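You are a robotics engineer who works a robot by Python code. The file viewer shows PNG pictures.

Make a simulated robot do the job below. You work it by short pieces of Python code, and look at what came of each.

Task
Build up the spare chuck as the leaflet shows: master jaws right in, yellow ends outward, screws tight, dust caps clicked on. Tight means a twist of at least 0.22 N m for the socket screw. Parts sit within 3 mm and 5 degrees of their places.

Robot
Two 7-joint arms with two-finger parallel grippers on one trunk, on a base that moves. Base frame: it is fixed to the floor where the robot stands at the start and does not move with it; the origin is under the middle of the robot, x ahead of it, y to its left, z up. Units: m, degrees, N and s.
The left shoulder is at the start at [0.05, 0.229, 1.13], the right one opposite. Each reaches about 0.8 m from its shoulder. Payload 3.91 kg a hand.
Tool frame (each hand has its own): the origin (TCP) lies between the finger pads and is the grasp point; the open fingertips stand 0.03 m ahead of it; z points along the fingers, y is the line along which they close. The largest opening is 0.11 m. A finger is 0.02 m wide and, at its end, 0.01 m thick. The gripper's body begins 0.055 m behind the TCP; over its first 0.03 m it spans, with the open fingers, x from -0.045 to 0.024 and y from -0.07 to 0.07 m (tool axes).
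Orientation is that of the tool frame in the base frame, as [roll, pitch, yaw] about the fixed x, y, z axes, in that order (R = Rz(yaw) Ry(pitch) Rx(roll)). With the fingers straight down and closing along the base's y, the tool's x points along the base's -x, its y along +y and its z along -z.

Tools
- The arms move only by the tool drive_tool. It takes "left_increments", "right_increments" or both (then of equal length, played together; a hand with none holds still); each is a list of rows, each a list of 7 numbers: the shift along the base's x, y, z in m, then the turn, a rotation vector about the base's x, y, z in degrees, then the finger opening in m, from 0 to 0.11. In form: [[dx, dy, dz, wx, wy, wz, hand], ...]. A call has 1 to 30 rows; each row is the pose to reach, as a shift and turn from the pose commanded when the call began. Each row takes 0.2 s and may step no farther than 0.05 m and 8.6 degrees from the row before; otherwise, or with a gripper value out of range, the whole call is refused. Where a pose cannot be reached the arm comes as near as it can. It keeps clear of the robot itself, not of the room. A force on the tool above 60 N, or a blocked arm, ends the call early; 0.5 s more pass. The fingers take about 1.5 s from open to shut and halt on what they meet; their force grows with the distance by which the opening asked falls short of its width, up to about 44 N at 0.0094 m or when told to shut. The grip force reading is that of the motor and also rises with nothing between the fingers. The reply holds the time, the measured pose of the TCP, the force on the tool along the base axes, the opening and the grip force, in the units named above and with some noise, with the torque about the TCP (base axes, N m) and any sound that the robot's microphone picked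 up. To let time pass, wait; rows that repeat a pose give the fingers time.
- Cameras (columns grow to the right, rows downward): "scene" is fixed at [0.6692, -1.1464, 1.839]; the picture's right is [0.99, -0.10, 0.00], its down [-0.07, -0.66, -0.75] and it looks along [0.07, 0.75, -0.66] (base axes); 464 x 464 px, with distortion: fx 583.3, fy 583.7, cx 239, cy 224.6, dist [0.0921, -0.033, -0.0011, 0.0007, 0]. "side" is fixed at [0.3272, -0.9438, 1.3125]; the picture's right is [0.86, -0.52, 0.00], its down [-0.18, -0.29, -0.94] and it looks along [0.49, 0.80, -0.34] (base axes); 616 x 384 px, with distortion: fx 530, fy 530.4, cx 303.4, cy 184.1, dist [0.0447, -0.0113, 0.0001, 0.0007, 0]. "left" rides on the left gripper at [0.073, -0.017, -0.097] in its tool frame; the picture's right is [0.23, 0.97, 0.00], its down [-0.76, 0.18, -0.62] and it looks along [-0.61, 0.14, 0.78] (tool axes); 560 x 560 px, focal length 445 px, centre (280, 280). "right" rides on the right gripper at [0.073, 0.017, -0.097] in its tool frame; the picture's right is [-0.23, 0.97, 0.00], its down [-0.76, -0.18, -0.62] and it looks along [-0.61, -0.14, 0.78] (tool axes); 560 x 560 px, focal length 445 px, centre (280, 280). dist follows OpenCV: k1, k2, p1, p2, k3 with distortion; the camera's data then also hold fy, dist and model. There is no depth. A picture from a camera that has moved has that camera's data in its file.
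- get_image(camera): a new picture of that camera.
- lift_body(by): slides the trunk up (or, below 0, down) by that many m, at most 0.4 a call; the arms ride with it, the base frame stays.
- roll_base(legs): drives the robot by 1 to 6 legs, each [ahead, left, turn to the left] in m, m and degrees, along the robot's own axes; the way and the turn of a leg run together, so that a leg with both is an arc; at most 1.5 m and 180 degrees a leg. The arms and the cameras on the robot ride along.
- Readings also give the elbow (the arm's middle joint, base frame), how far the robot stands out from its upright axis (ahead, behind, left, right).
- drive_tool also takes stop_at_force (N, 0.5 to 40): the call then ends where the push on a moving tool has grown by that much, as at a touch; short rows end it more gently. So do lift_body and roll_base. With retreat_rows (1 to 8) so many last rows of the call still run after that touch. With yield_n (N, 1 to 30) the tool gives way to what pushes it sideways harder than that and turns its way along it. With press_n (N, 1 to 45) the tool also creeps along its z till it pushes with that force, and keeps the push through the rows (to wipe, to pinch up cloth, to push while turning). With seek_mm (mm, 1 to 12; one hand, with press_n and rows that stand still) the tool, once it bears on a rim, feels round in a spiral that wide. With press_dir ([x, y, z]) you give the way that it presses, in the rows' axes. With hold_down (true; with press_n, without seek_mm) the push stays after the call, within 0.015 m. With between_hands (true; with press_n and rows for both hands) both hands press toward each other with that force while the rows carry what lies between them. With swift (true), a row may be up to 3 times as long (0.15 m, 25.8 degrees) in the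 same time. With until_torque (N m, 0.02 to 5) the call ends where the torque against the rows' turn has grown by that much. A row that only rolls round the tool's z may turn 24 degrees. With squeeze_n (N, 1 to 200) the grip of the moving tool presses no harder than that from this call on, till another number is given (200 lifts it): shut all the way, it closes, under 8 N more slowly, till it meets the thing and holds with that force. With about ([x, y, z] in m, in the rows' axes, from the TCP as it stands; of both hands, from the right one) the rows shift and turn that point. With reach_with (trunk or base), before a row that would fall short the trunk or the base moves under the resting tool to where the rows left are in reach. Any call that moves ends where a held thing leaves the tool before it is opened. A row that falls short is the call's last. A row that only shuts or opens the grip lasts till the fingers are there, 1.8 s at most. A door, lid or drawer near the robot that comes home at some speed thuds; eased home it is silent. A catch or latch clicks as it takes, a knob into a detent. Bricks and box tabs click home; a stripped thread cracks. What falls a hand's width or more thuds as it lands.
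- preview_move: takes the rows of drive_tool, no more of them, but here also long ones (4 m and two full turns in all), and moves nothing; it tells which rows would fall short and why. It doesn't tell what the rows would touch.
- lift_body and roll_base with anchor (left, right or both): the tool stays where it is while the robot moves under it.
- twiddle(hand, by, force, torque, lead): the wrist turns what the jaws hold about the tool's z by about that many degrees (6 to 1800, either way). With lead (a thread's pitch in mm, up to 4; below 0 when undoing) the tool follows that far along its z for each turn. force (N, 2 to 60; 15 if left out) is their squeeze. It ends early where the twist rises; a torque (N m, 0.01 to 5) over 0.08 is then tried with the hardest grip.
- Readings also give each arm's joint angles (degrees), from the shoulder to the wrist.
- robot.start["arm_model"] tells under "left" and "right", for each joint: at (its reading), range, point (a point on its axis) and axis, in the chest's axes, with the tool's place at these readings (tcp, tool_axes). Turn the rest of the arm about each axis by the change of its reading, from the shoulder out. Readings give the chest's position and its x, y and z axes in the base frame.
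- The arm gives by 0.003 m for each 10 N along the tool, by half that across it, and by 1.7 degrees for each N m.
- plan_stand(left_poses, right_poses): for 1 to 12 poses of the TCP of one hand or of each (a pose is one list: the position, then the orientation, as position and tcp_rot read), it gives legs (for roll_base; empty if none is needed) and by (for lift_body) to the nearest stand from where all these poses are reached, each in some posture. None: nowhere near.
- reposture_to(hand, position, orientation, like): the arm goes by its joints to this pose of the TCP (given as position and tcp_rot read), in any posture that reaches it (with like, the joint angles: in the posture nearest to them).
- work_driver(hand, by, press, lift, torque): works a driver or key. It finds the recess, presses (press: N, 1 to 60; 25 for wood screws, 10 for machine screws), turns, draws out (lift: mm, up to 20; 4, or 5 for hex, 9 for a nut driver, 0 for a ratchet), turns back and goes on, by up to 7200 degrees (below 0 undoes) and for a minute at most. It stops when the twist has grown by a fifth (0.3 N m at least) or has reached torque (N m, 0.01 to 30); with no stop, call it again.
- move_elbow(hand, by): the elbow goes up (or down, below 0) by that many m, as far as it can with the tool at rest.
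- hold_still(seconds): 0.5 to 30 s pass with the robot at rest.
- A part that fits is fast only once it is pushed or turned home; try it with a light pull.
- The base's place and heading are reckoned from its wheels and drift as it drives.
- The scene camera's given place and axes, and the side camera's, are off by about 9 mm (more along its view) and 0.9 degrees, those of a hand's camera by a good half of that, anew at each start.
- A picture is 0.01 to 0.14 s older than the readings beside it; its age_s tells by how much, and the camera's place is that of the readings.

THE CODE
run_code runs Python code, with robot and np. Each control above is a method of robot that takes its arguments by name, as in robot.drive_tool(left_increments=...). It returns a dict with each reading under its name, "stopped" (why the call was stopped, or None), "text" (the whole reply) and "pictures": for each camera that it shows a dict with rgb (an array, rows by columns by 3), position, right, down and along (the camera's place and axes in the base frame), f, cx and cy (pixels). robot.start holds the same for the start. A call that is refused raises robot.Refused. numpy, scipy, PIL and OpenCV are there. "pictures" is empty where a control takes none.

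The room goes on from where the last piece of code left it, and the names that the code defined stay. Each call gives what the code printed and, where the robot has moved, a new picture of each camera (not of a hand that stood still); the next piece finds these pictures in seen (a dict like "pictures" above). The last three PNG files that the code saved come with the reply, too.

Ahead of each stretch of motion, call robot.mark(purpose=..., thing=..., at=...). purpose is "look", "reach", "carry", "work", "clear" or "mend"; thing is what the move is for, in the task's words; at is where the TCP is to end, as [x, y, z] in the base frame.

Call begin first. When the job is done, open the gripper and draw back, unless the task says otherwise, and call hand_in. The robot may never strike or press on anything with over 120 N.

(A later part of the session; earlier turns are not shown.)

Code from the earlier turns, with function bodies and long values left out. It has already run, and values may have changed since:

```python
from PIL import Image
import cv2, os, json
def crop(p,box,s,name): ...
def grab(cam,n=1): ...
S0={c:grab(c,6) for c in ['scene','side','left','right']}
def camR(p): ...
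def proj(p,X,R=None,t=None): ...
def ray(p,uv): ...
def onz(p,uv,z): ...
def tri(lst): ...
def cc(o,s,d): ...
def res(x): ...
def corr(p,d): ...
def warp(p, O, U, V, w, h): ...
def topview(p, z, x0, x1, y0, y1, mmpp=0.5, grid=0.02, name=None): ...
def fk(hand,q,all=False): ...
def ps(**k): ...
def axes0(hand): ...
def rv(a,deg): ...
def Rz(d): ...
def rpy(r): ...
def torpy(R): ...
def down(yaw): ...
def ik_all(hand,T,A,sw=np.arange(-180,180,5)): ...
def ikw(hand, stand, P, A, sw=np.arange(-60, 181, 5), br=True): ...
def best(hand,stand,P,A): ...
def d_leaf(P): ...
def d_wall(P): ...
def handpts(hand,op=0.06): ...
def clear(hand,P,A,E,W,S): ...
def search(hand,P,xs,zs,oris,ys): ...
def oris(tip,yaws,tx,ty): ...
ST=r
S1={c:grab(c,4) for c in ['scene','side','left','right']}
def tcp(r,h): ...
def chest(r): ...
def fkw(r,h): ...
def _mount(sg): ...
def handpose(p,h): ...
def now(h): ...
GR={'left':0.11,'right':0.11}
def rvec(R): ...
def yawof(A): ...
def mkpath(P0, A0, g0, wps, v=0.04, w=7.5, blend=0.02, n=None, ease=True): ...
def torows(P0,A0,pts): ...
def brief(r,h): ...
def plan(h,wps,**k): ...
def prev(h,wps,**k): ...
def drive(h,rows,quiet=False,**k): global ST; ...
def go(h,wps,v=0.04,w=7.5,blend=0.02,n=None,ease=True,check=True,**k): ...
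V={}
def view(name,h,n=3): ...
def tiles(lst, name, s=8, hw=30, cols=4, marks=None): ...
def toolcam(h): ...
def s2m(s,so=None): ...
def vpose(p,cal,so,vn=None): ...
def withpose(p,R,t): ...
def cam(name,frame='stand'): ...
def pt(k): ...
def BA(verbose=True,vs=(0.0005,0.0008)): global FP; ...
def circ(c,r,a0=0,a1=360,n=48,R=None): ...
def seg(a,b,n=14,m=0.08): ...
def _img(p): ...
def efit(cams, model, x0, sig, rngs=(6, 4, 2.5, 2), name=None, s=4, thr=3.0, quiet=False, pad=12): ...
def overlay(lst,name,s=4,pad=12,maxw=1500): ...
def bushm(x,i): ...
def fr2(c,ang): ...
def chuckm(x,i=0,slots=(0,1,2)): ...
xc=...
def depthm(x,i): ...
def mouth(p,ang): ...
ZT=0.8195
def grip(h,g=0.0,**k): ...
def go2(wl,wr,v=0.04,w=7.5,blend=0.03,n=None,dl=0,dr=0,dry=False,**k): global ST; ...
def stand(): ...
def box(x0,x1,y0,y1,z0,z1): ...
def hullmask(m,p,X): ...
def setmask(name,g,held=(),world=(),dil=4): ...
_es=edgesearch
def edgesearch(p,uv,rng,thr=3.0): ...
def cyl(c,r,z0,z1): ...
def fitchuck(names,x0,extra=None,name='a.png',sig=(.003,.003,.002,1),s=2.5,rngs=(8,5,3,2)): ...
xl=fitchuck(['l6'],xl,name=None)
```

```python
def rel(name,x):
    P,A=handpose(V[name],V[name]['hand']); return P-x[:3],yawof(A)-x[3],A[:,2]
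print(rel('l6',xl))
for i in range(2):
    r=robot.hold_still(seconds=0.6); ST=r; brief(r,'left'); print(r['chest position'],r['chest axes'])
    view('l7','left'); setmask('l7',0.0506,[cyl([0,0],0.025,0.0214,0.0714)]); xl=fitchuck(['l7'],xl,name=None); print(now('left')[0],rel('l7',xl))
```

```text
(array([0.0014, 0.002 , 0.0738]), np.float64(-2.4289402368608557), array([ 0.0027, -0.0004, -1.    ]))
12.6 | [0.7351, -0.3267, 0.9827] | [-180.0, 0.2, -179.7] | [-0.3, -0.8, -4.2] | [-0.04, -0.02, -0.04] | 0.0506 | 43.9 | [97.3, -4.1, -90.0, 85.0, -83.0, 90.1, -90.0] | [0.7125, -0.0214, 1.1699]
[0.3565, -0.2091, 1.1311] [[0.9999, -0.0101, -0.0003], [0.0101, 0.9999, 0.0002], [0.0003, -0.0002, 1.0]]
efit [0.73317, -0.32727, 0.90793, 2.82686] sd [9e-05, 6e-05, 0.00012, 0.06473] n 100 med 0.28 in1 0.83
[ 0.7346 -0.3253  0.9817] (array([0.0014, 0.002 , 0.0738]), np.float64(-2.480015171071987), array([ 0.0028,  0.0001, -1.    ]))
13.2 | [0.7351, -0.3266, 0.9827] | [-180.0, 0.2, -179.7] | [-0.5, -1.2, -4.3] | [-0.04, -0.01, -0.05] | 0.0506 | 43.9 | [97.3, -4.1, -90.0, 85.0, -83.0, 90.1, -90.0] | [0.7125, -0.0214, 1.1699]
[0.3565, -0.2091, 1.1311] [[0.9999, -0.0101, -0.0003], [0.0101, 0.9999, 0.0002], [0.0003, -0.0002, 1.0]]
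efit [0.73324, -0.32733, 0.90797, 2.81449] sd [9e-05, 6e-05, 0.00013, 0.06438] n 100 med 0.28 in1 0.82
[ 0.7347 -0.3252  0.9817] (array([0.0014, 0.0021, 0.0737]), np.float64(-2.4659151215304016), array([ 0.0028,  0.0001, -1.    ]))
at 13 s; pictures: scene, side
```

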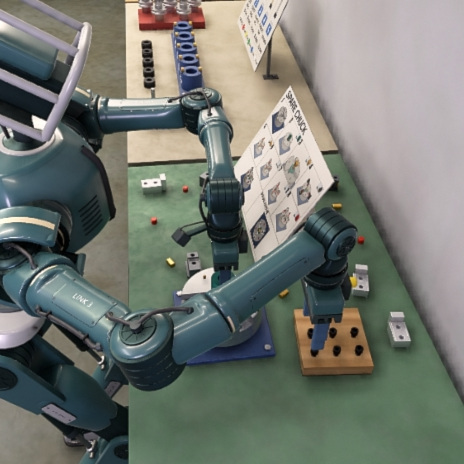

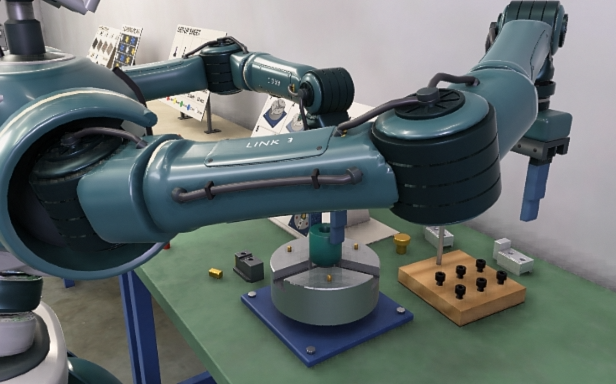

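```python
def nudge(h,d,w=(0,0,0),n=2,g=None,hold=0,**k):
    g=GR[h] if g is None else g
    rows=[[float(x) for x in list(np.array(d)*min(1,(i+1)/n))+list(np.array(w)*min(1,(i+1)/n))]+[g] for i in range(n+hold)]
    return drive(h,rows,**k)
nudge('left',[-0.0016,-0.002,-0.0005],n=1,hold=1)
view('l8','left'); setmask('l8',0.0506,[cyl([0,0],0.025,0.0214,0.0714)]); xl=fitchuck(['l8'],xl,name=None); print(now('left')[0],rel('l8',xl))
```

```text
13.8 | [0.7334, -0.3262, 0.981] | [179.9, 0.1, -179.6] | [0.3, 0.2, -6.9] | [0.01, -0.03, -0.01] | 0.0506 | 44.1 | [97.2, -4.6, -90.1, 84.9, -83.0, 90.0, -89.6] | [0.7138, -0.0258, 1.1691]
  >> ["left joints allow a turn about the tool's z of: [80.0, -280.0]"]
efit [0.73318, -0.32653, 0.90798, 2.75376] sd [0.0001, 6e-05, 0.00012, 0.07103] n 90 med 0.30 in1 0.84
[ 0.7322 -0.3268  0.9802] (array([-0.001 , -0.0002,  0.0723]), np.float64(-2.408724501278378), array([ 0.0027,  0.003 , -1.    ]))
at 14 s; pictures: scene, side
```

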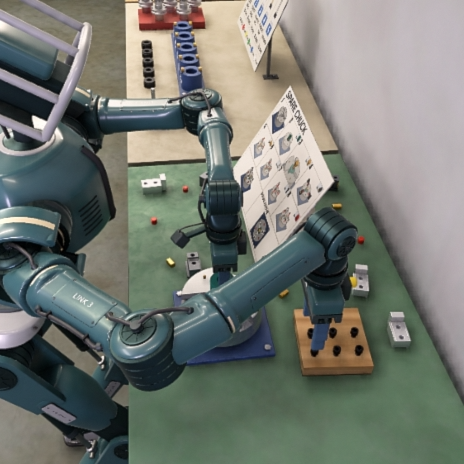

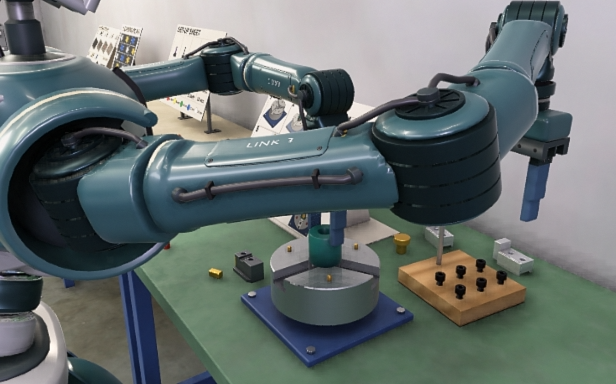

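```python
rows=[[0.0006,0,-d,0,0,0,0.0] for d in (0.002,0.006,0.011,0.016,0.021,0.026,0.031,0.036,0.040,0.043)]
drive('left',rows,stop_at_force=9)
view('l8','left'); P,A=now('left'); print(P)
```

```text
16.0 | [0.7342, -0.3269, 0.9427] | [180.0, -0.1, -179.8] | [-1.2, 1.9, 1.3] | [-0.19, 0.12, -0.04] | 0.0506 | 44.0 | [93.5, -4.8, -93.5, 84.9, -86.2, 86.6, -89.6] | [0.7124, -0.0263, 1.1488]
  >> ["left joints allow a turn about the tool's z of: [80.0, -260.0]"]
[ 0.7334 -0.3284  0.9421]
at 16 s; pictures: scene, left, side
```

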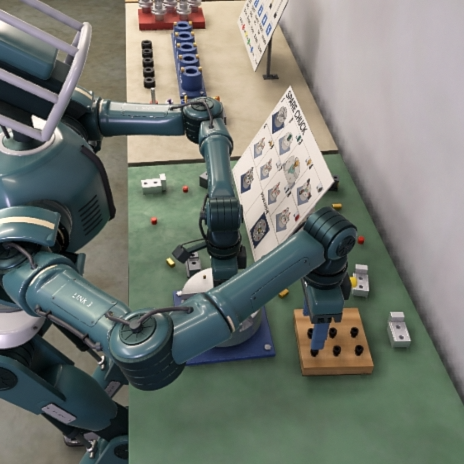

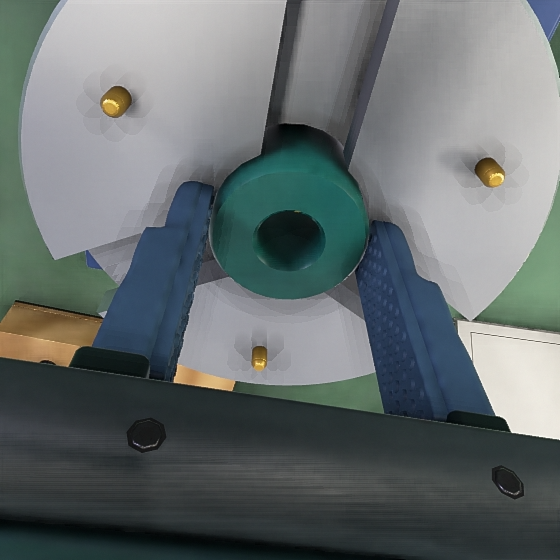

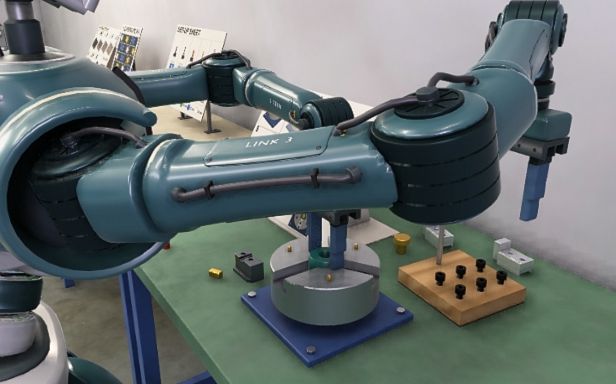

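```python
print(ST['text'],ST['stopped'])
setmask('l8',0.0506,[cyl([0,0],0.025,0.0214,0.032)]); xl=fitchuck(['l8'],xl,name='a.png'); print(rel('l8',xl))
# T-key from fixed cams + r1
def capsule_lines(p,a,b,r,n=12):
    a=np.array(a);b=np.array(b);u=(b-a)/np.linalg.norm(b-a); w=np.array(p['position'])-a; w-=u*(w@u); d=np.linalg.norm(w); w/=d; s=np.cross(u,w)
    k=r/d; return [seg(a+r*(k*w+sg*np.sqrt(1-k*k)*s),b+r*(k*w+sg*np.sqrt(1-k*k)*s),n) for sg in(-1,1)]
e1=tri([(cam('side'),(110+942/3,170+128/3)),(cam('r1'),(190+626/4,150+660/4))]); print(e1)
b1=tri([(cam('side'),(110+987/3,170+281/3)),(cam('r1'),(190+591/4,150+503/4)),(cam('scene'),(125+812/4,150+668/4))]); print(b1)
CS=[cam('side'),cam('r1'),cam('scene')]
def keym(x,i):
    c=x[:3]; f=fr2(c,x[3]); p=CS[i]
    return capsule_lines(p,f(-0.04,0,0),f(0.04,0,0),x[4])+capsule_lines(p,[x[6],x[7],0.85],[c[0],c[1],0.90 if i==1 else 0.935],x[5])
xk=efit(CS,keym,[b1[0],b1[1],e1[2],-2.7,0.011,0.0045,b1[0],b1[1]],[.003,.003,.003,3,.002,.001,.003,.003],rngs=(4,3,2),name='b.png')
```

```text
time: 16.0
left_position: [0.7342, -0.3269, 0.9427]
left_tcp_rot: [180.0, -0.1, -179.8]
left_wrist_force: [-1.2, 1.9, 1.3]
left_wrist_torque: [-0.19, 0.12, -0.04]
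left_grip_width: 0.0506
left_gripper_force: 44.0
left_joint angles: [93.5, -4.8, -93.5, 84.9, -86.2, 86.6, -89.6]
left_elbow: [0.7124, -0.0263, 1.1488]
right_position: [0.8701, -0.5318, 1.071]
right_tcp_rot: [-179.9, -0.2, 179.9]
right_wrist_force: [-0.9, 0.3, -0.2]
right_wrist_torque: [-0.03, -0.02, 0.0]
right_grip_width: 0.0601
right_gripper_force: 0.0
right_joint angles: [106.3, 49.5, -91.3, 79.7, -81.3, 103.0, -149.5]
right_elbow: [0.6109, -0.6603, 1.1912]
left joints allow a turn about the tool's z of: [80.0, -260.0]
trunk travel left (down, up): [-0.35, 0.153]
robot x, y, heading: [0.3568, -0.2104, -0.5]
stands out: [0.565, 0.295, 0.295, 0.513]
chest position: [0.3551, -0.2074, 1.1306]
chest axes: [[0.9999, -0.0101, 0.0003], [0.0101, 0.9999, -0.0002], [-0.0003, 0.0002, 1.0]] None
efit [0.73425, -0.32769, 0.90905, 2.69619] sd [6e-05, 4e-05, 6e-05, 0.06116] n 79 med 0.19 in1 0.89
(array([-0.0008, -0.0007,  0.033 ]), np.float64(-2.3029397740888182), array([-0.0003, -0.0006, -1.    ]))
[ 0.9192 -0.3444  0.9536]
[ 0.9625 -0.3469  0.8452]
efit [0.96247, -0.34666, 0.95361, -2.41208, 0.01111, 0.00443, 0.96259, -0.34688] sd [0.00067, 0.00014, 0.00028, 0.37231, 0.00012, 0.00013, 0.00059, 0.00028] n 144 med 0.17 in1 0.97
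at 16 s; pictures: a.png, b.png
```

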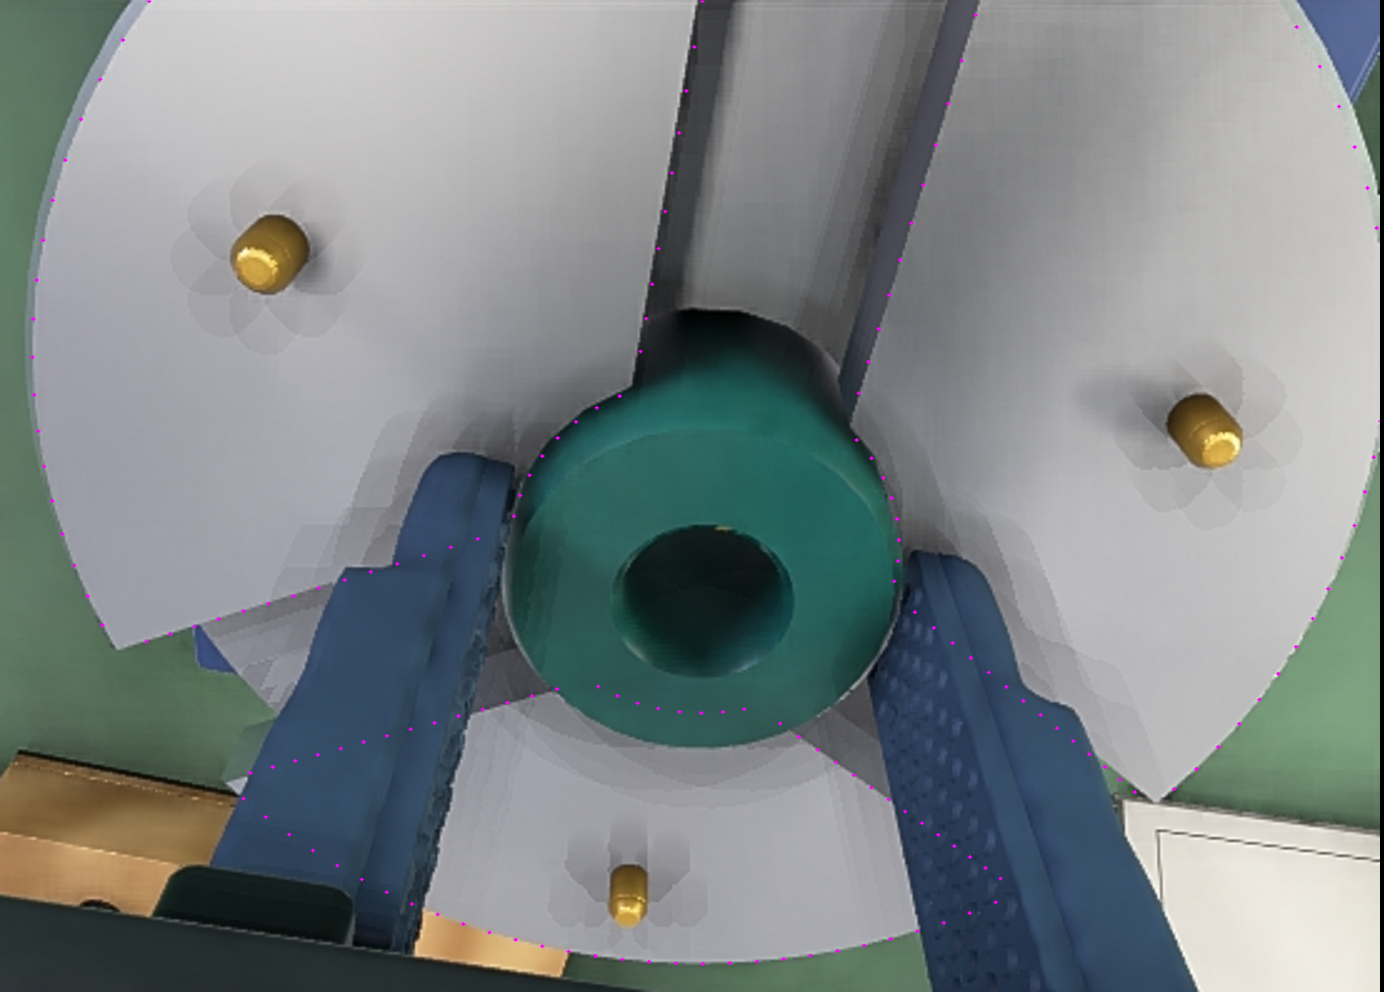

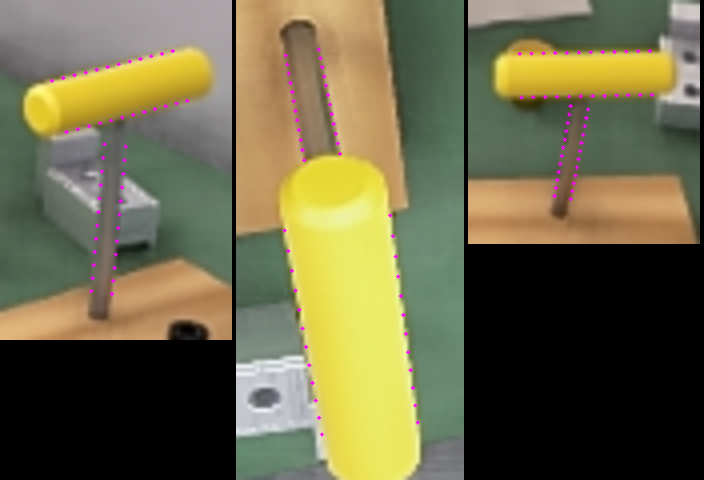

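```python
def fixedcam(c,n=3):
    q=dict(cam(c)); q['rgb']=grab(c,n)['rgb']; q.pop('_f',None); return q
def boxedges(x0,x1,y0,y1,z0,z1,n=10):
    B=box(x0,x1,y0,y1,z0,z1); return [seg(B[i],B[j],n,0) for i in range(8) for j in range(i+1,8) if bin(i^j).count('1')==1]
def tw(P,A,cs): return [P+c@A.T for c in cs]
P,A=now('right'); sd_,sc_=fixedcam('side'),fixedcam('scene')
E=tw(P,A,boxedges(-0.025,0.024,-0.06,0.06,-0.1,-0.055))+tw(P,A,boxedges(-0.01,0.01,-0.04,-0.03,-0.055,0.03,5))
overlay([(sd_,E),(sc_,E)],'a.png',6,35)
P,A=handpose(V['r1'],'right'); a=dict(cam('side'),rgb=S1['side']['rgb']); 
E=tw(P,A,boxedges(-0.025,0.024,-0.06,0.06,-0.1,-0.055))+tw(P,A,boxedges(0.072,0.108,0.0,0.04,-0.135,-0.09,5))
P2,A2=handpose(V['l1'],'left'); E2=tw(P2,A2,boxedges(-0.025,0.024,-0.06,0.06,-0.1,-0.055))+tw(P2,A2,boxedges(0.072,0.108,-0.04,0,-0.135,-0.09,5))
overlay([(a,E),(a,E2)],'b.png',6,25)
```

```text
at 16 s; pictures: a.png, b.png
```

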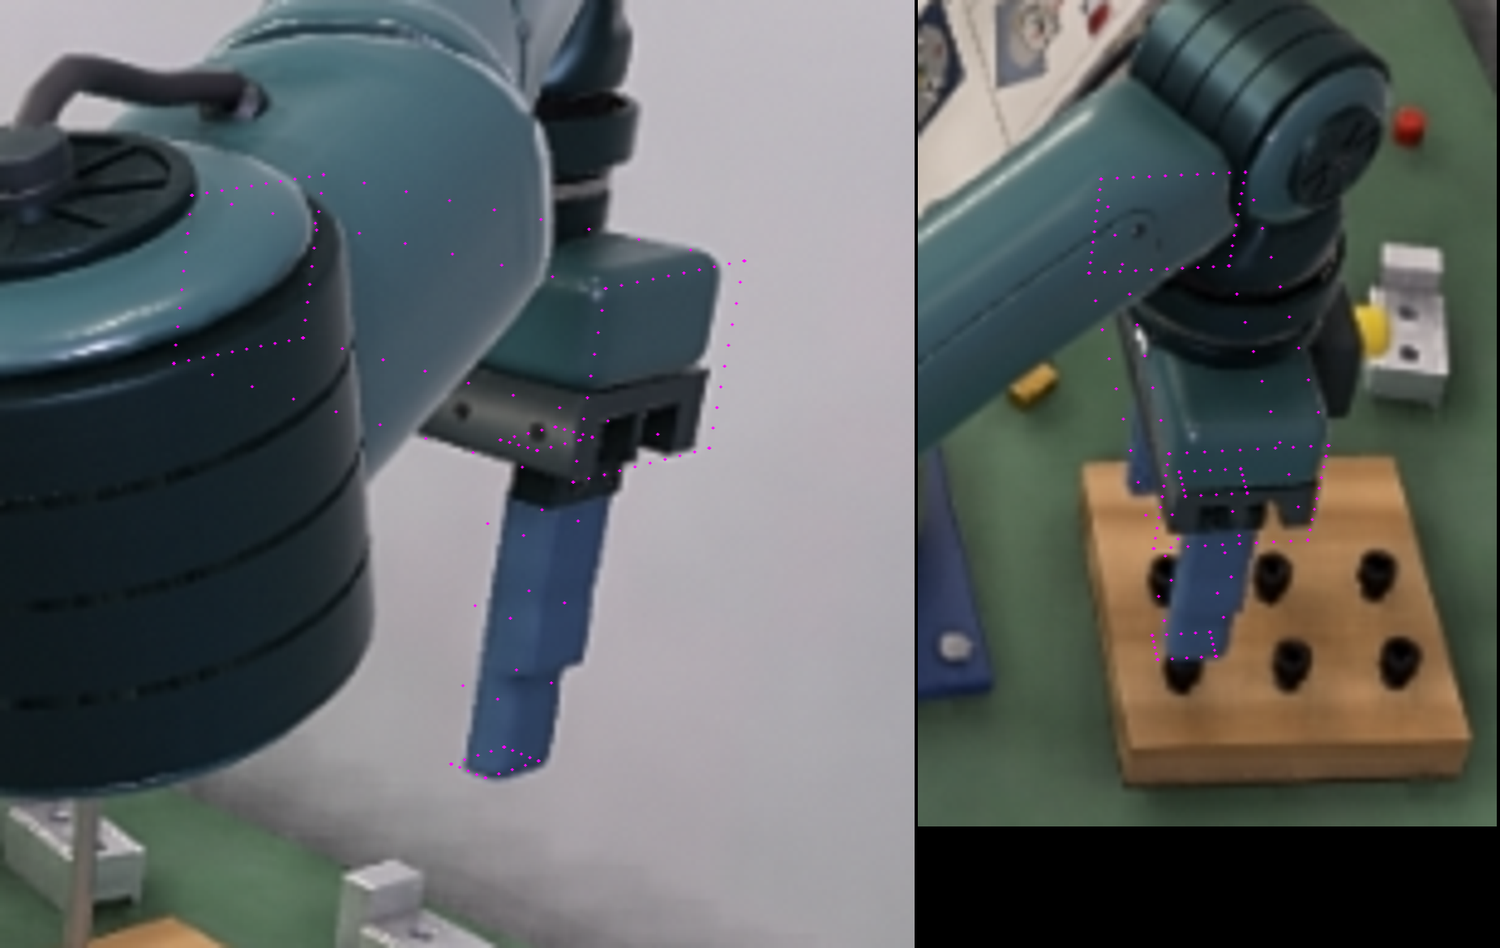

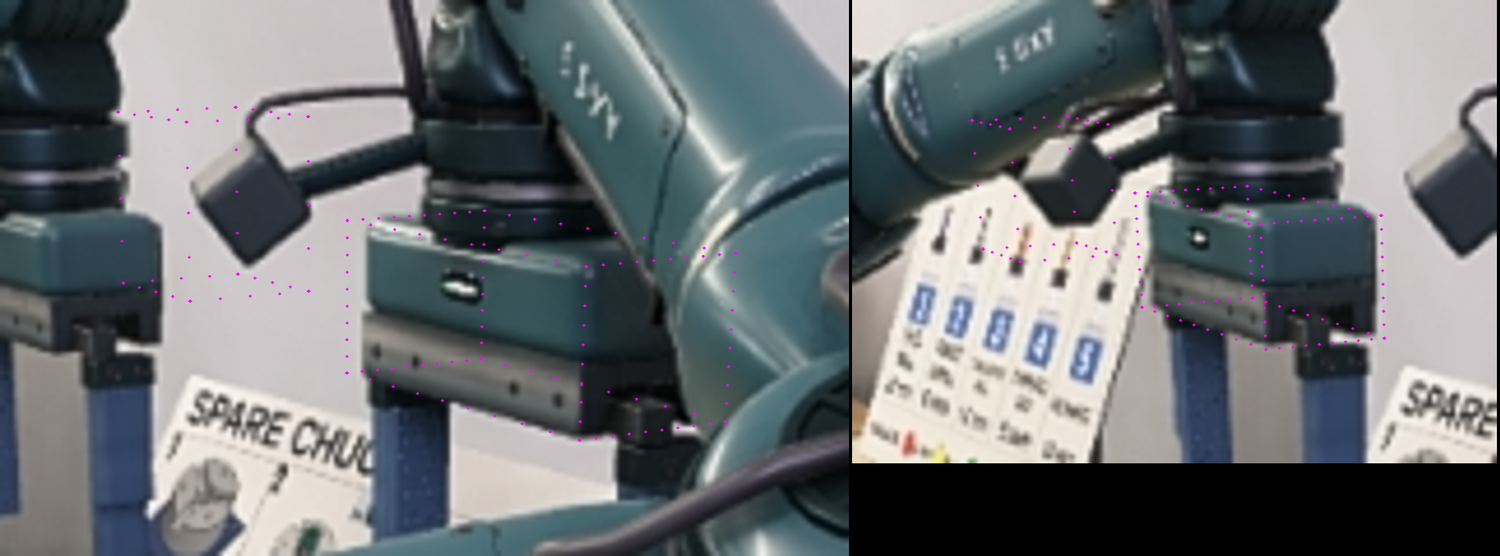

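```python
robot.mark(purpose='clear',thing='centre bush',at=[0.734,-0.327,0.99])
drive('left',[[0,0,0.002,0,0,0,0.056],[0,0,0.004,0,0,0,0.064],[0,0,0.006,0,0,0,0.064],[0,0,0.025,0,0,0,0.064],[0,0,0.05,0,0,0,0.064]],quiet=True)
view('l9','left'); setmask('l9',0.064,world=[cyl(xl[:2],0.026,0.91,0.921)]); xl=fitchuck(['l9'],xl,name=None)
xb=efit([cam('l9')|{'mask':np.zeros((560,560),bool)}],lambda x,i:[circ(x[:3],0.0239),circ(x[:3],0.0113)],[xl[0],xl[1],xl[2]+0.011],[.002,.002,.002],name='a.png'); print(xb-xl[:3])
robot.mark(purpose='reach',thing='brass plug',at=[0.962,-0.256,0.985])
go2([([0.73,-0.25,1.02],None,None),([0.7359,0.1837,0.965],down(48.4),0.05)],[([0.955,-0.29,1.03],None,None),([0.962,-0.256,0.985],down(0),0.05)],dr=3)
view('l10','left'); view('r3','right');
```

```text
efit [0.73458, -0.32631, 0.90796, 2.75743] sd [0.0001, 6e-05, 0.00013, 0.07105] n 106 med 0.31 in1 0.86
efit [0.73377, -0.32696, 0.91979] sd [0.00017, 7e-05, 0.00037] n 88 med 0.35 in1 0.81
[-0.0008 -0.0007  0.0118]
21.7 | [0.7329, 0.1848, 0.9647] | [180.0, 0.1, -131.6] | [-0.4, -0.3, 0.4] | [0.0, -0.02, -0.01] | 0.0503 | 0.0 | [93.1, 83.2, -88.5, 114.4, -87.9, 94.0, -99.8] | [0.4668, 0.3237, 1.1351]
  >> ["left joints allow a turn about the tool's z of: [70.0, -270.0]", "right joints allow a turn about the tool's z of: [310.0, -30.0]"]
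  cam-tcp [0.7316 0.1845 0.9651] yaw 48.36 z-axis [ 0.0003  0.0021 -1.    ]
21.7 | [0.9635, -0.2535, 0.983] | [179.8, 0.2, 179.8] | [0.1, -0.5, 0.1] | [-0.01, -0.01, 0.0] | 0.05 | 0.0 | [95.6, 0.1, -93.6, 38.2, -83.6, 92.0, -142.4] | [0.7123, -0.4211, 1.1591]
  >> ["left joints allow a turn about the tool's z of: [70.0, -270.0]", "right joints allow a turn about the tool's z of: [310.0, -30.0]"]
  cam-tcp [ 0.9635 -0.2542  0.9839] yaw -0.11 z-axis [ 0.0021  0.0034 -1.    ]
at 22 s; pictures: scene, right, left, side, a.png
```

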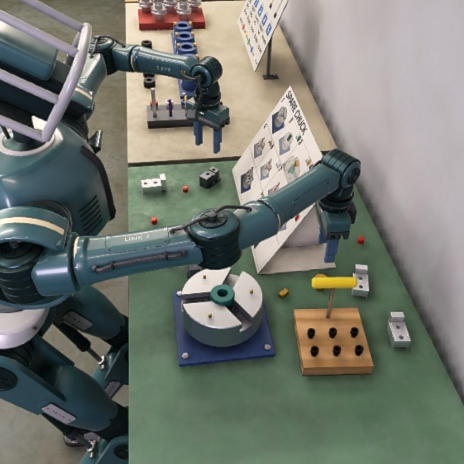

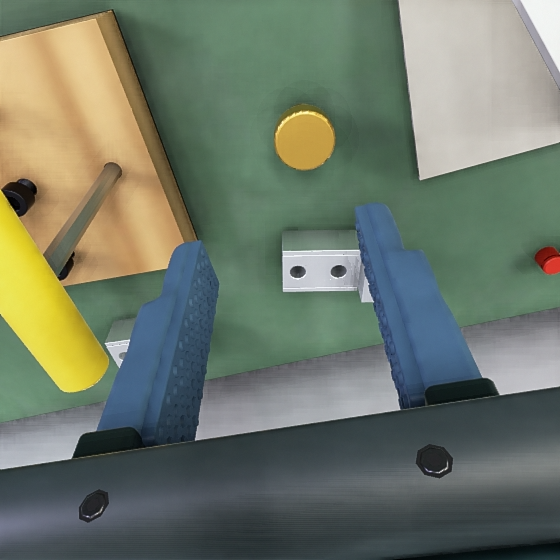

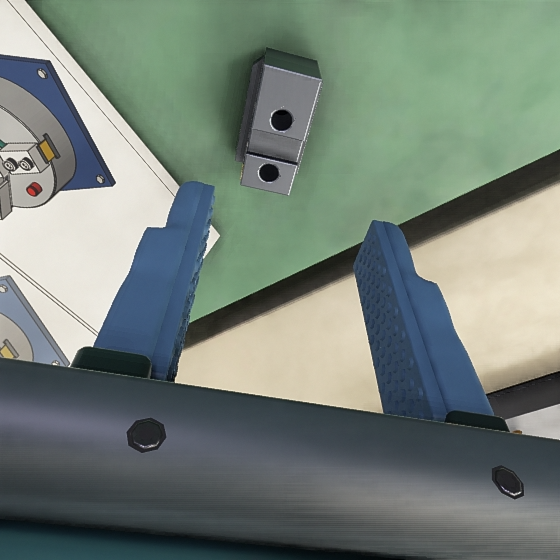

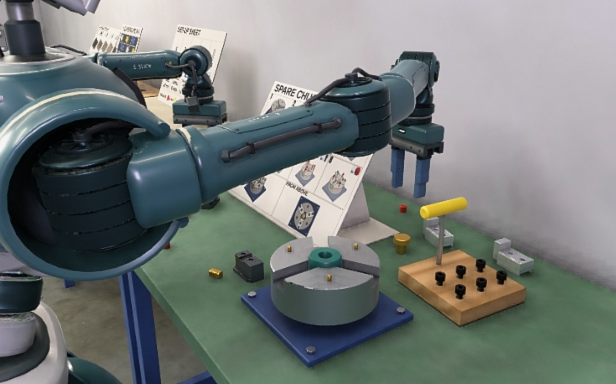

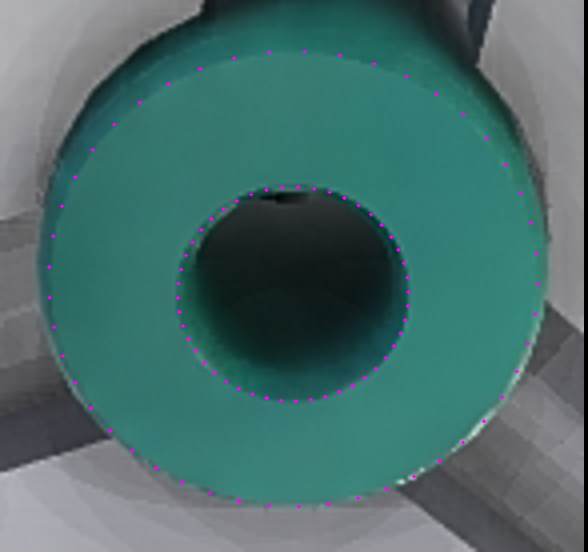

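```python
CS=[cam('r3'),cam('r1'),cam('side')]
def plugm(x,i):
    p=CS[i]; out=[circ(x[:3],x[3],n=40)]
    if i==2: out+=capsule_lines(p,[x[0],x[1],ZT+0.002],[x[0],x[1],ZT+0.016],x[4],6)
    if i>0:
        az=np.degrees(np.arctan2(p['position'][1]-x[1],p['position'][0]-x[0])); out+=[circ([x[0],x[1],ZT],x[4],az-50,az+50,8),circ([x[0],x[1],x[5]],x[6],az-70,az+70,10)]
    return out
xp=efit(CS,plugm,list(pt('plug'))+[0.0155,0.01,0.842,0.016],[.002,.002,.002,.002,.002,.003,.002],rngs=(3,2,1.5),name='a.png',s=8)
crop(V['r3'],(265,90,345,180),8,'b.png'); crop(S0['side'],(385,222,420,262),20,'c.png');
```

```text
efit [0.96916, -0.24143, 0.85191, 0.01575, 0.00915, 0.84053, 0.01434] sd [0.00017, 0.0001, 0.00035, 7e-05, 0.00034, 0.00083, 0.00066] n 161 med 0.38 in1 0.90
at 22 s; pictures: a.png, b.png, c.png
```

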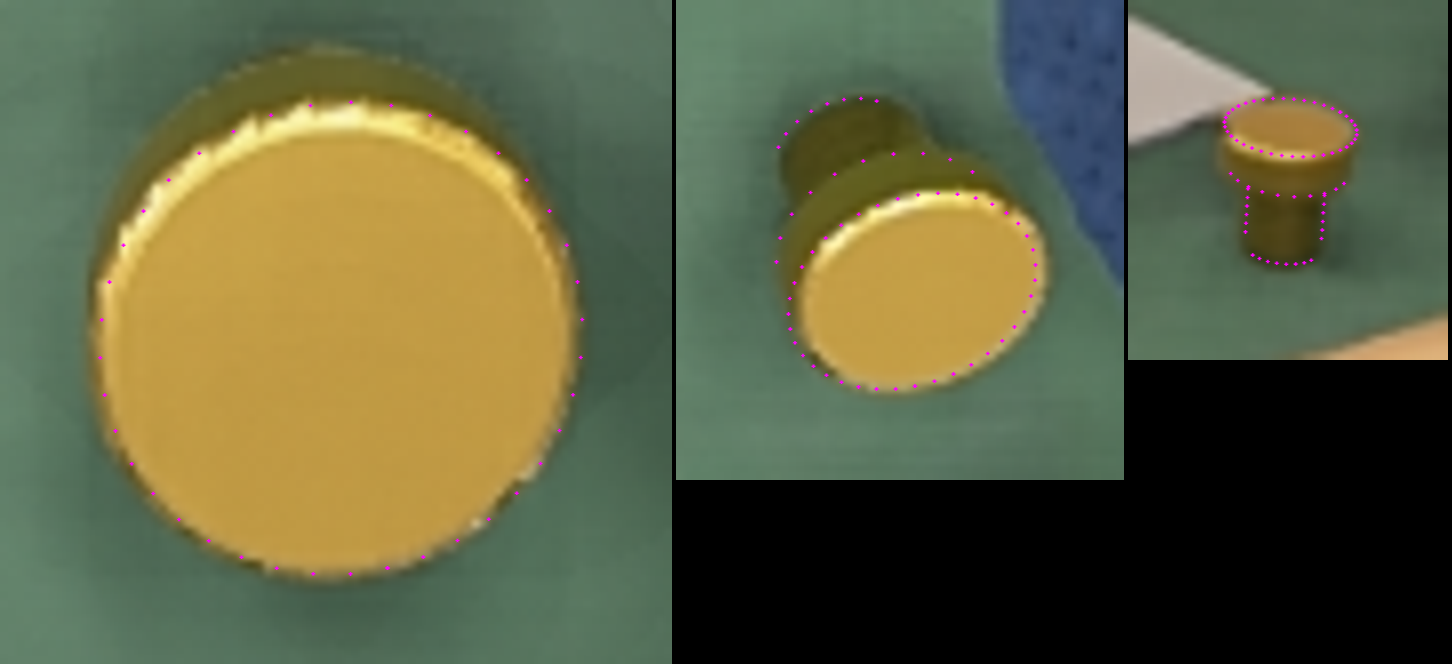

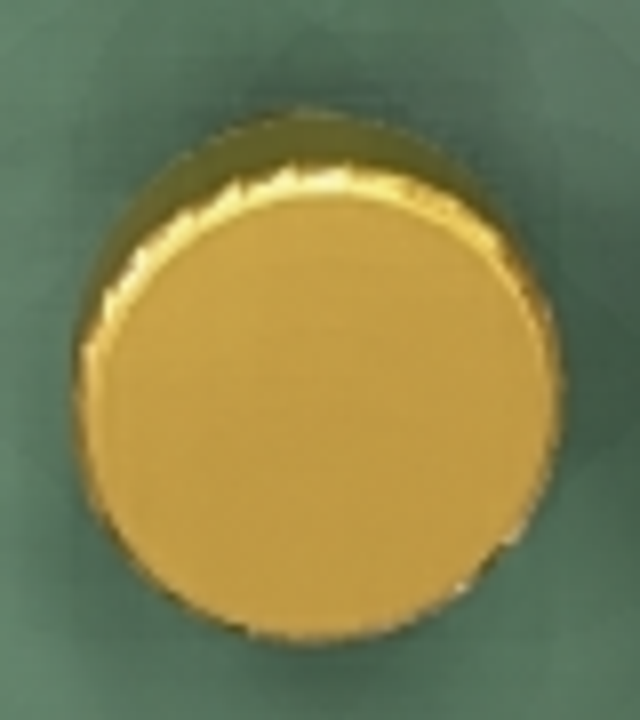

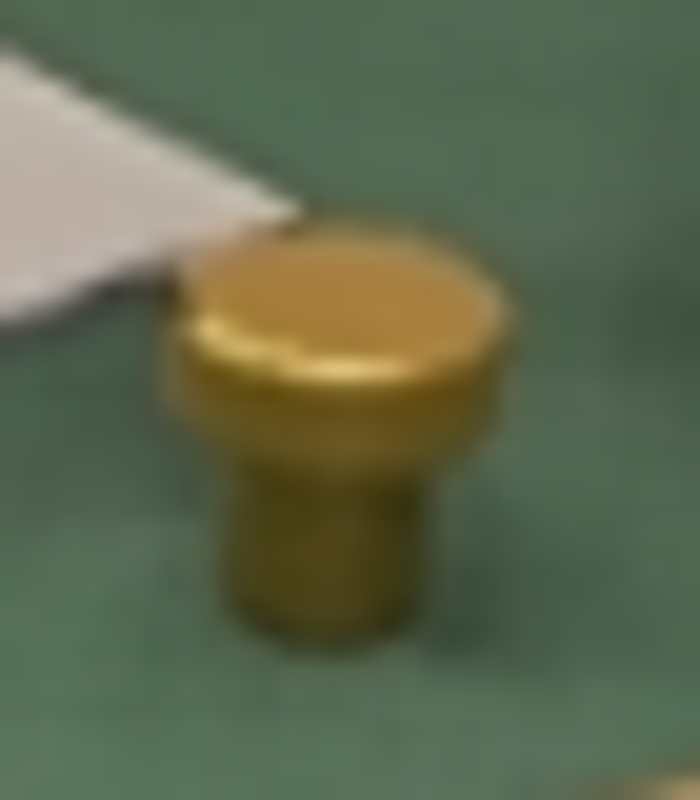

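```python
robot.mark(purpose='reach',thing='brass plug',at=[0.9692,-0.2416,0.873])
go('right',[([0.966,-0.253,0.925],down(0),0.048),([0.9692,-0.2416,0.897],None,None),([0.9692,-0.2416,0.874],None,None)],v=0.022,blend=0.012); view('r4','right')
xpt=efit([cam('r4','tool')],lambda x,i:[circ(x[:3],0.0157,n=40)],[0,0,0.0225],[.003,.003,.0005],rngs=(10,6,3,2),name='a.png')
```

```text
24.0 | [0.9682, -0.2424, 0.8716] | [-179.6, -0.1, -179.8] | [0.8, 0.7, 0.2] | [-0.01, -0.02, -0.01] | 0.0482 | 0.0 | [84.8, -6.7, -96.8, 26.6, -87.0, 82.8, -147.4] | [0.7107, -0.3844, 1.0995]
  >> ["right joints allow a turn about the tool's z of: [320.0, -20.0]"]
  cam-tcp [ 0.968  -0.2407  0.8741] yaw 0.16 z-axis [-0.0023 -0.0042 -1.    ]
efit [5e-05, 0.00021, 0.02145] sd [0.00026, 9e-05, 0.00034] n 39 med 0.51 in1 0.90
at 24 s; pictures: scene, right, side, a.png
```

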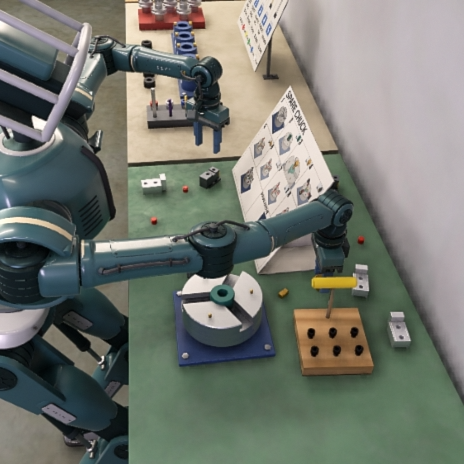

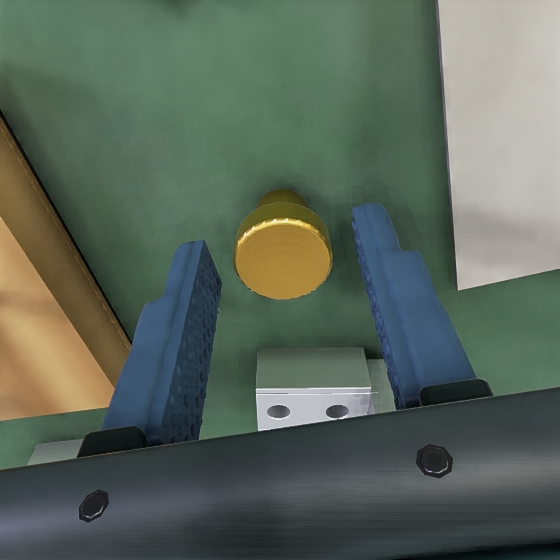

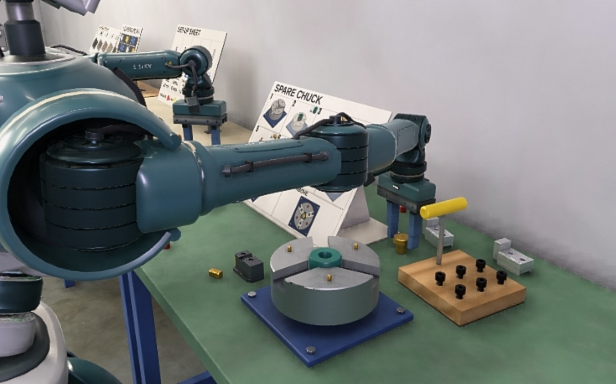

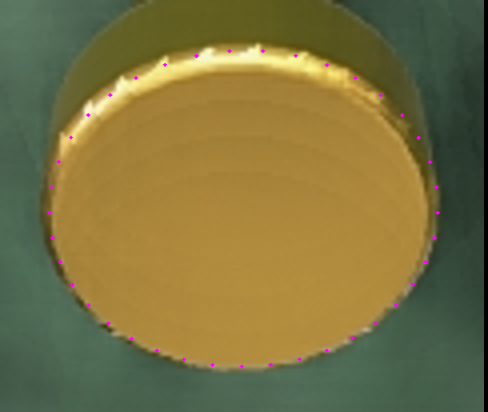

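```python
grip('right')
robot.mark(purpose='carry',thing='brass plug',at=[0.7335,-0.3272,0.956])
go('right',[([0.968,-0.243,0.897],None,None),([0.962,-0.256,0.93],None,None),([0.94,-0.265,0.99],None,None),([0.76,-0.32,1.0],down(0),None),([0.7335,-0.3272,0.981],None,None)],v=0.035,blend=0.015); view('r5','right')
xpt=efit([cam('r5','tool')],lambda x,i:[circ(x[:3],0.0157,n=40)],[0,0,0.0215],[.003,.003,.0005],rngs=(6,3,2))
setmask('r5',0.032,[cyl([0,0],0.016,0.0215,0.032),cyl([0,0],0.01,0.03,0.054)],[cyl(xl[:2],0.026,0.91,0.921)]); xr=fitchuck(['r5'],xl,name='a.png')
setmask('r5',0.032,[cyl([0,0],0.016,0.0215,0.032),cyl([0,0],0.01,0.03,0.054)])
xb=efit([cam('r5')],lambda x,i:[circ(x[:3],0.0239),circ(x[:3],0.0113)],[xr[0]-0.0005,xr[1]-0.0005,xr[2]+0.0115],[.002,.002,.0007],name='b.png'); print(xb-xr[:3])
def tip(name,t):
    P,A=handpose(V[name],V[name]['hand']); return P+A@np.array(t)
print('stem-bush',tip('r5',[xpt[0],xpt[1],xpt[2]+0.032])-xb)
```

```text
24.7 | [0.9681, -0.2423, 0.8716] | [-179.6, -0.1, -179.8] | [1.0, -0.7, 0.4] | [0.01, -0.02, -0.02] | 0.0308 | 43.6 | [84.8, -6.7, -96.8, 26.6, -87.0, 82.9, -147.4] | [0.7107, -0.3844, 1.0995]
  >> ["right joints allow a turn about the tool's z of: [320.0, -20.0]"]
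27.5 | [0.7341, -0.3282, 0.9788] | [179.7, -0.2, -179.9] | [0.5, 0.6, -1.7] | [0.0, -0.02, -0.01] | 0.0308 | 44.2 | [99.9, 38.9, -93.4, 117.6, -81.6, 88.7, -102.4] | [0.6504, -0.6198, 1.1732]
  >> ["right joints allow a turn about the tool's z of: [290.0, -70.0]"]
  cam-tcp [ 0.7341 -0.3286  0.9809] yaw 0.17 z-axis [-0.003   0.0064 -1.    ]
efit [0.00028, -0.00057, 0.02124] sd [0.00026, 0.00011, 0.00033] n 39 med 0.46 in1 0.69
efit [0.73341, -0.32725, 0.91173, 2.7401] sd [7e-05, 4e-05, 0.00012, 0.04951] n 109 med 0.30 in1 0.90
efit [0.73297, -0.32726, 0.92344] sd [0.00025, 0.00011, 0.00058] n 40 med 0.57 in1 0.75
[-0.0004 -0.      0.0117]
stem-bush [ 0.0007 -0.0015  0.0042]
at 28 s; pictures: scene, right, side, a.png, b.png
```

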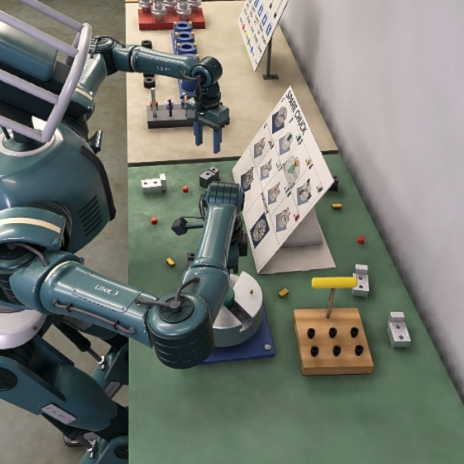

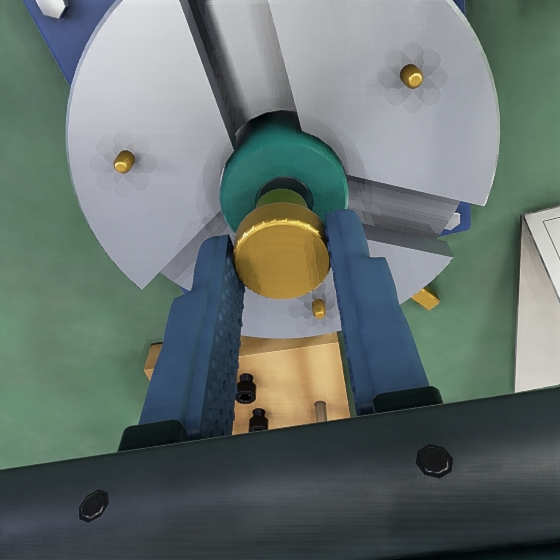

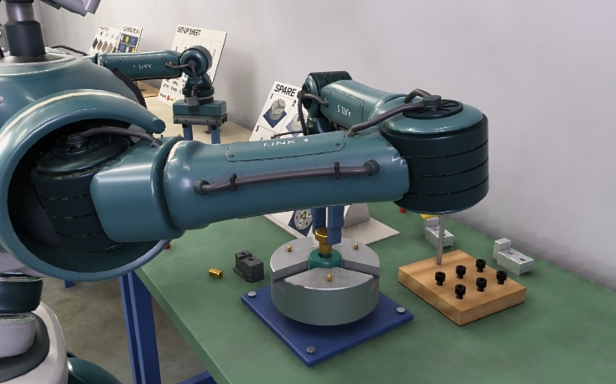

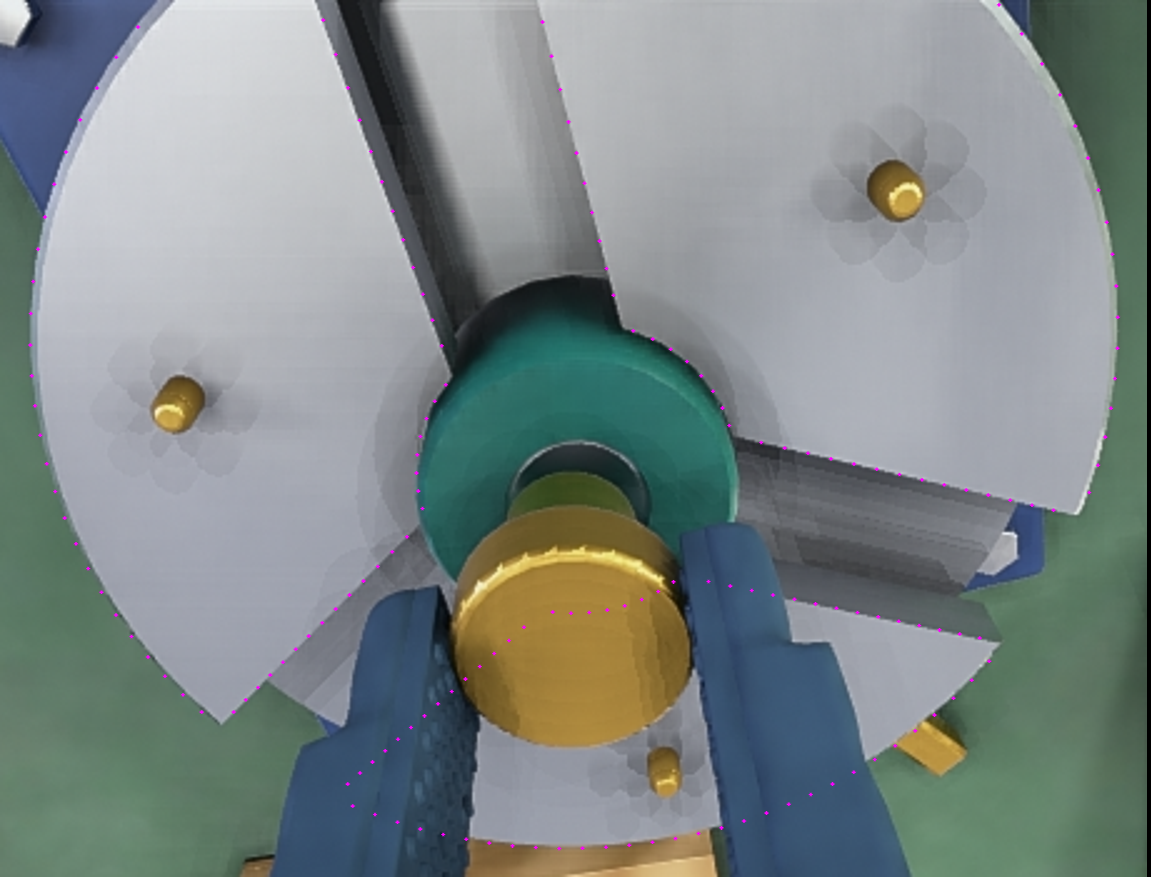

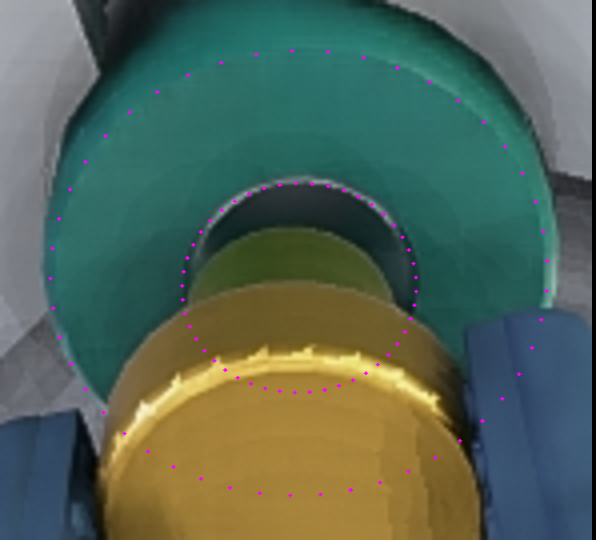

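```python
dx,dy=-0.0006,0.0012
rows=[[dx,dy,-d,0,0,0,0.0] for d in (0.001,0.003,0.006,0.010,0.015,0.020,0.024,0.027,0.0295)]
drive('right',rows,stop_at_force=6); view('r6','right')
setmask('r6',0.032,[cyl([0,0],0.016,0.0215,0.032)],[cyl(xl[:2],0.026,0.91,0.924)]); xr=fitchuck(['r6'],xr,name=None); print(rel('r6',xr))
```

```text
29.6 | [0.7343, -0.3274, 0.9501] | [179.9, 0.2, -179.6] | [0.7, -0.5, 2.4] | [-0.06, 0.02, 0.0] | 0.0308 | 44.2 | [96.8, 38.5, -95.5, 118.0, -85.9, 86.3, -101.7] | [0.6551, -0.6148, 1.1597]
  >> ["right joints allow a turn about the tool's z of: [270.0, -70.0]"]
efit [0.73438, -0.32837, 0.91036, 2.69877] sd [6e-05, 4e-05, 8e-05, 0.05394] n 111 med 0.44 in1 0.90
(array([0.0005, 0.0004, 0.0406]), np.float64(-2.503767704167672), array([ 0.0022,  0.0005, -1.    ]))
at 30 s; pictures: scene, right, side
```

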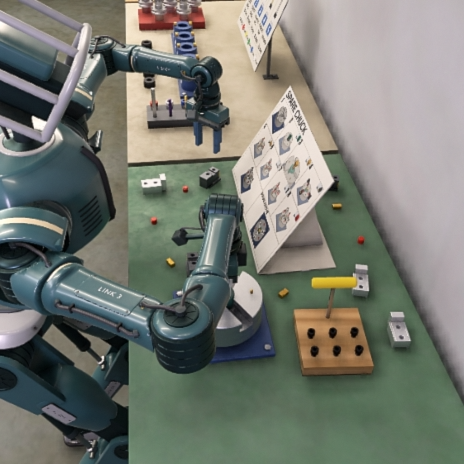

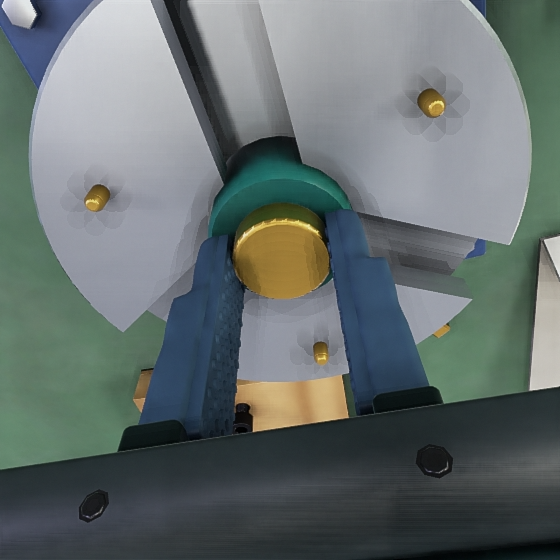

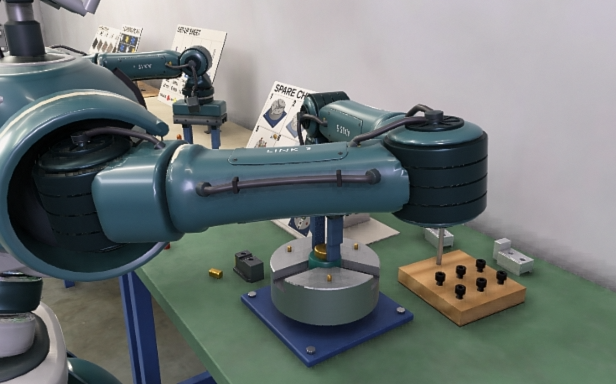

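```python
def flat(p,c,ang,u0,u1,v0,v1,mmpp=0.1,step=0.005):
    # rectify on the horizontal plane through c; image right = +u, up = +v
    R=Rz(ang); s=mmpp/1000; w=int((u1-u0)/s); h=int((v1-v0)/s)
    im=warp(p,np.array(c)+R@np.array([u0,v1,0]),R@np.array([s,0,0]),R@np.array([0,-s,0]),w,h).copy()
    for u in np.arange(np.ceil(u0/step)*step,u1,step):
        k=int(round((u-u0)/s)); cv2.line(im,(k,0),(k,8),(255,255,0),1); cv2.putText(im,'%d'%round(u*1000),(k-8,20),0,0.4,(255,255,0),1)
        for v in np.arange(np.ceil(v0/step)*step,v1,step): cv2.circle(im,(k,int(round((v1-v)/s))),1,(255,0,255),-1)
    for v in np.arange(np.ceil(v0/step)*step,v1,step):
        k=int(round((v1-v)/s)); cv2.line(im,(0,k),(8,k),(255,255,0),1); cv2.putText(im,'%d'%round(v*1000),(10,k+4),0,0.4,(255,255,0),1)
    return im
def mjm(x,d=None):
    L,w,s0,s1,h1,h2,r=MJ if d is None else d; f=fr2(x[:3],x[3])
    return [seg(f(0,-w,0),f(0,w,0),10),seg(f(L,-w,0),f(L,w,0),10),seg(f(s0,-w,0),f(s0,w,0),8),seg(f(s1,-w,0),f(s1,w,0),8)]+[seg(f(0,g*w,0),f(s0,g*w,0),12) for g in(-1,1)]+[seg(f(s1,g*w,0),f(L,g*w,0),8) for g in(-1,1)]+[circ(f(h1,0,0),r,n=16),circ(f(h2,0,0),r,n=16)]
MJ=np.array([0.058,0.0128,0.029,0.0405,0.0212,0.0485,0.0043])
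o=(pt('m2a')+pt('m2b'))/2
y=efit([cam('l10')],lambda x,i:mjm(x[:4],x[4:]),np.r_[o,48.4,MJ],[.002,.002,0,2]+[.001]*7,rngs=(5,3,2),name='a.png',s=6)
Image.fromarray(np.vstack([flat(cam(n),y[:3],y[3],-0.02,0.08,-0.025,0.025) for n in('l10','l2')])).save('b.png')
```

```text
efit [0.71611, 0.16174, 0.85231, 48.1074, 0.05809, 0.01294, 0.02838, 0.04136, 0.0217, 0.04874, 0.00483] sd [9e-05, 9e-05, 0.0, 0.15584, 0.00016, 6e-05, 0.00015, 0.00016, 0.00015, 0.00016, 6e-05] n 108 med 0.07 in1 0.97
at 30 s; pictures: a.png, b.png
```

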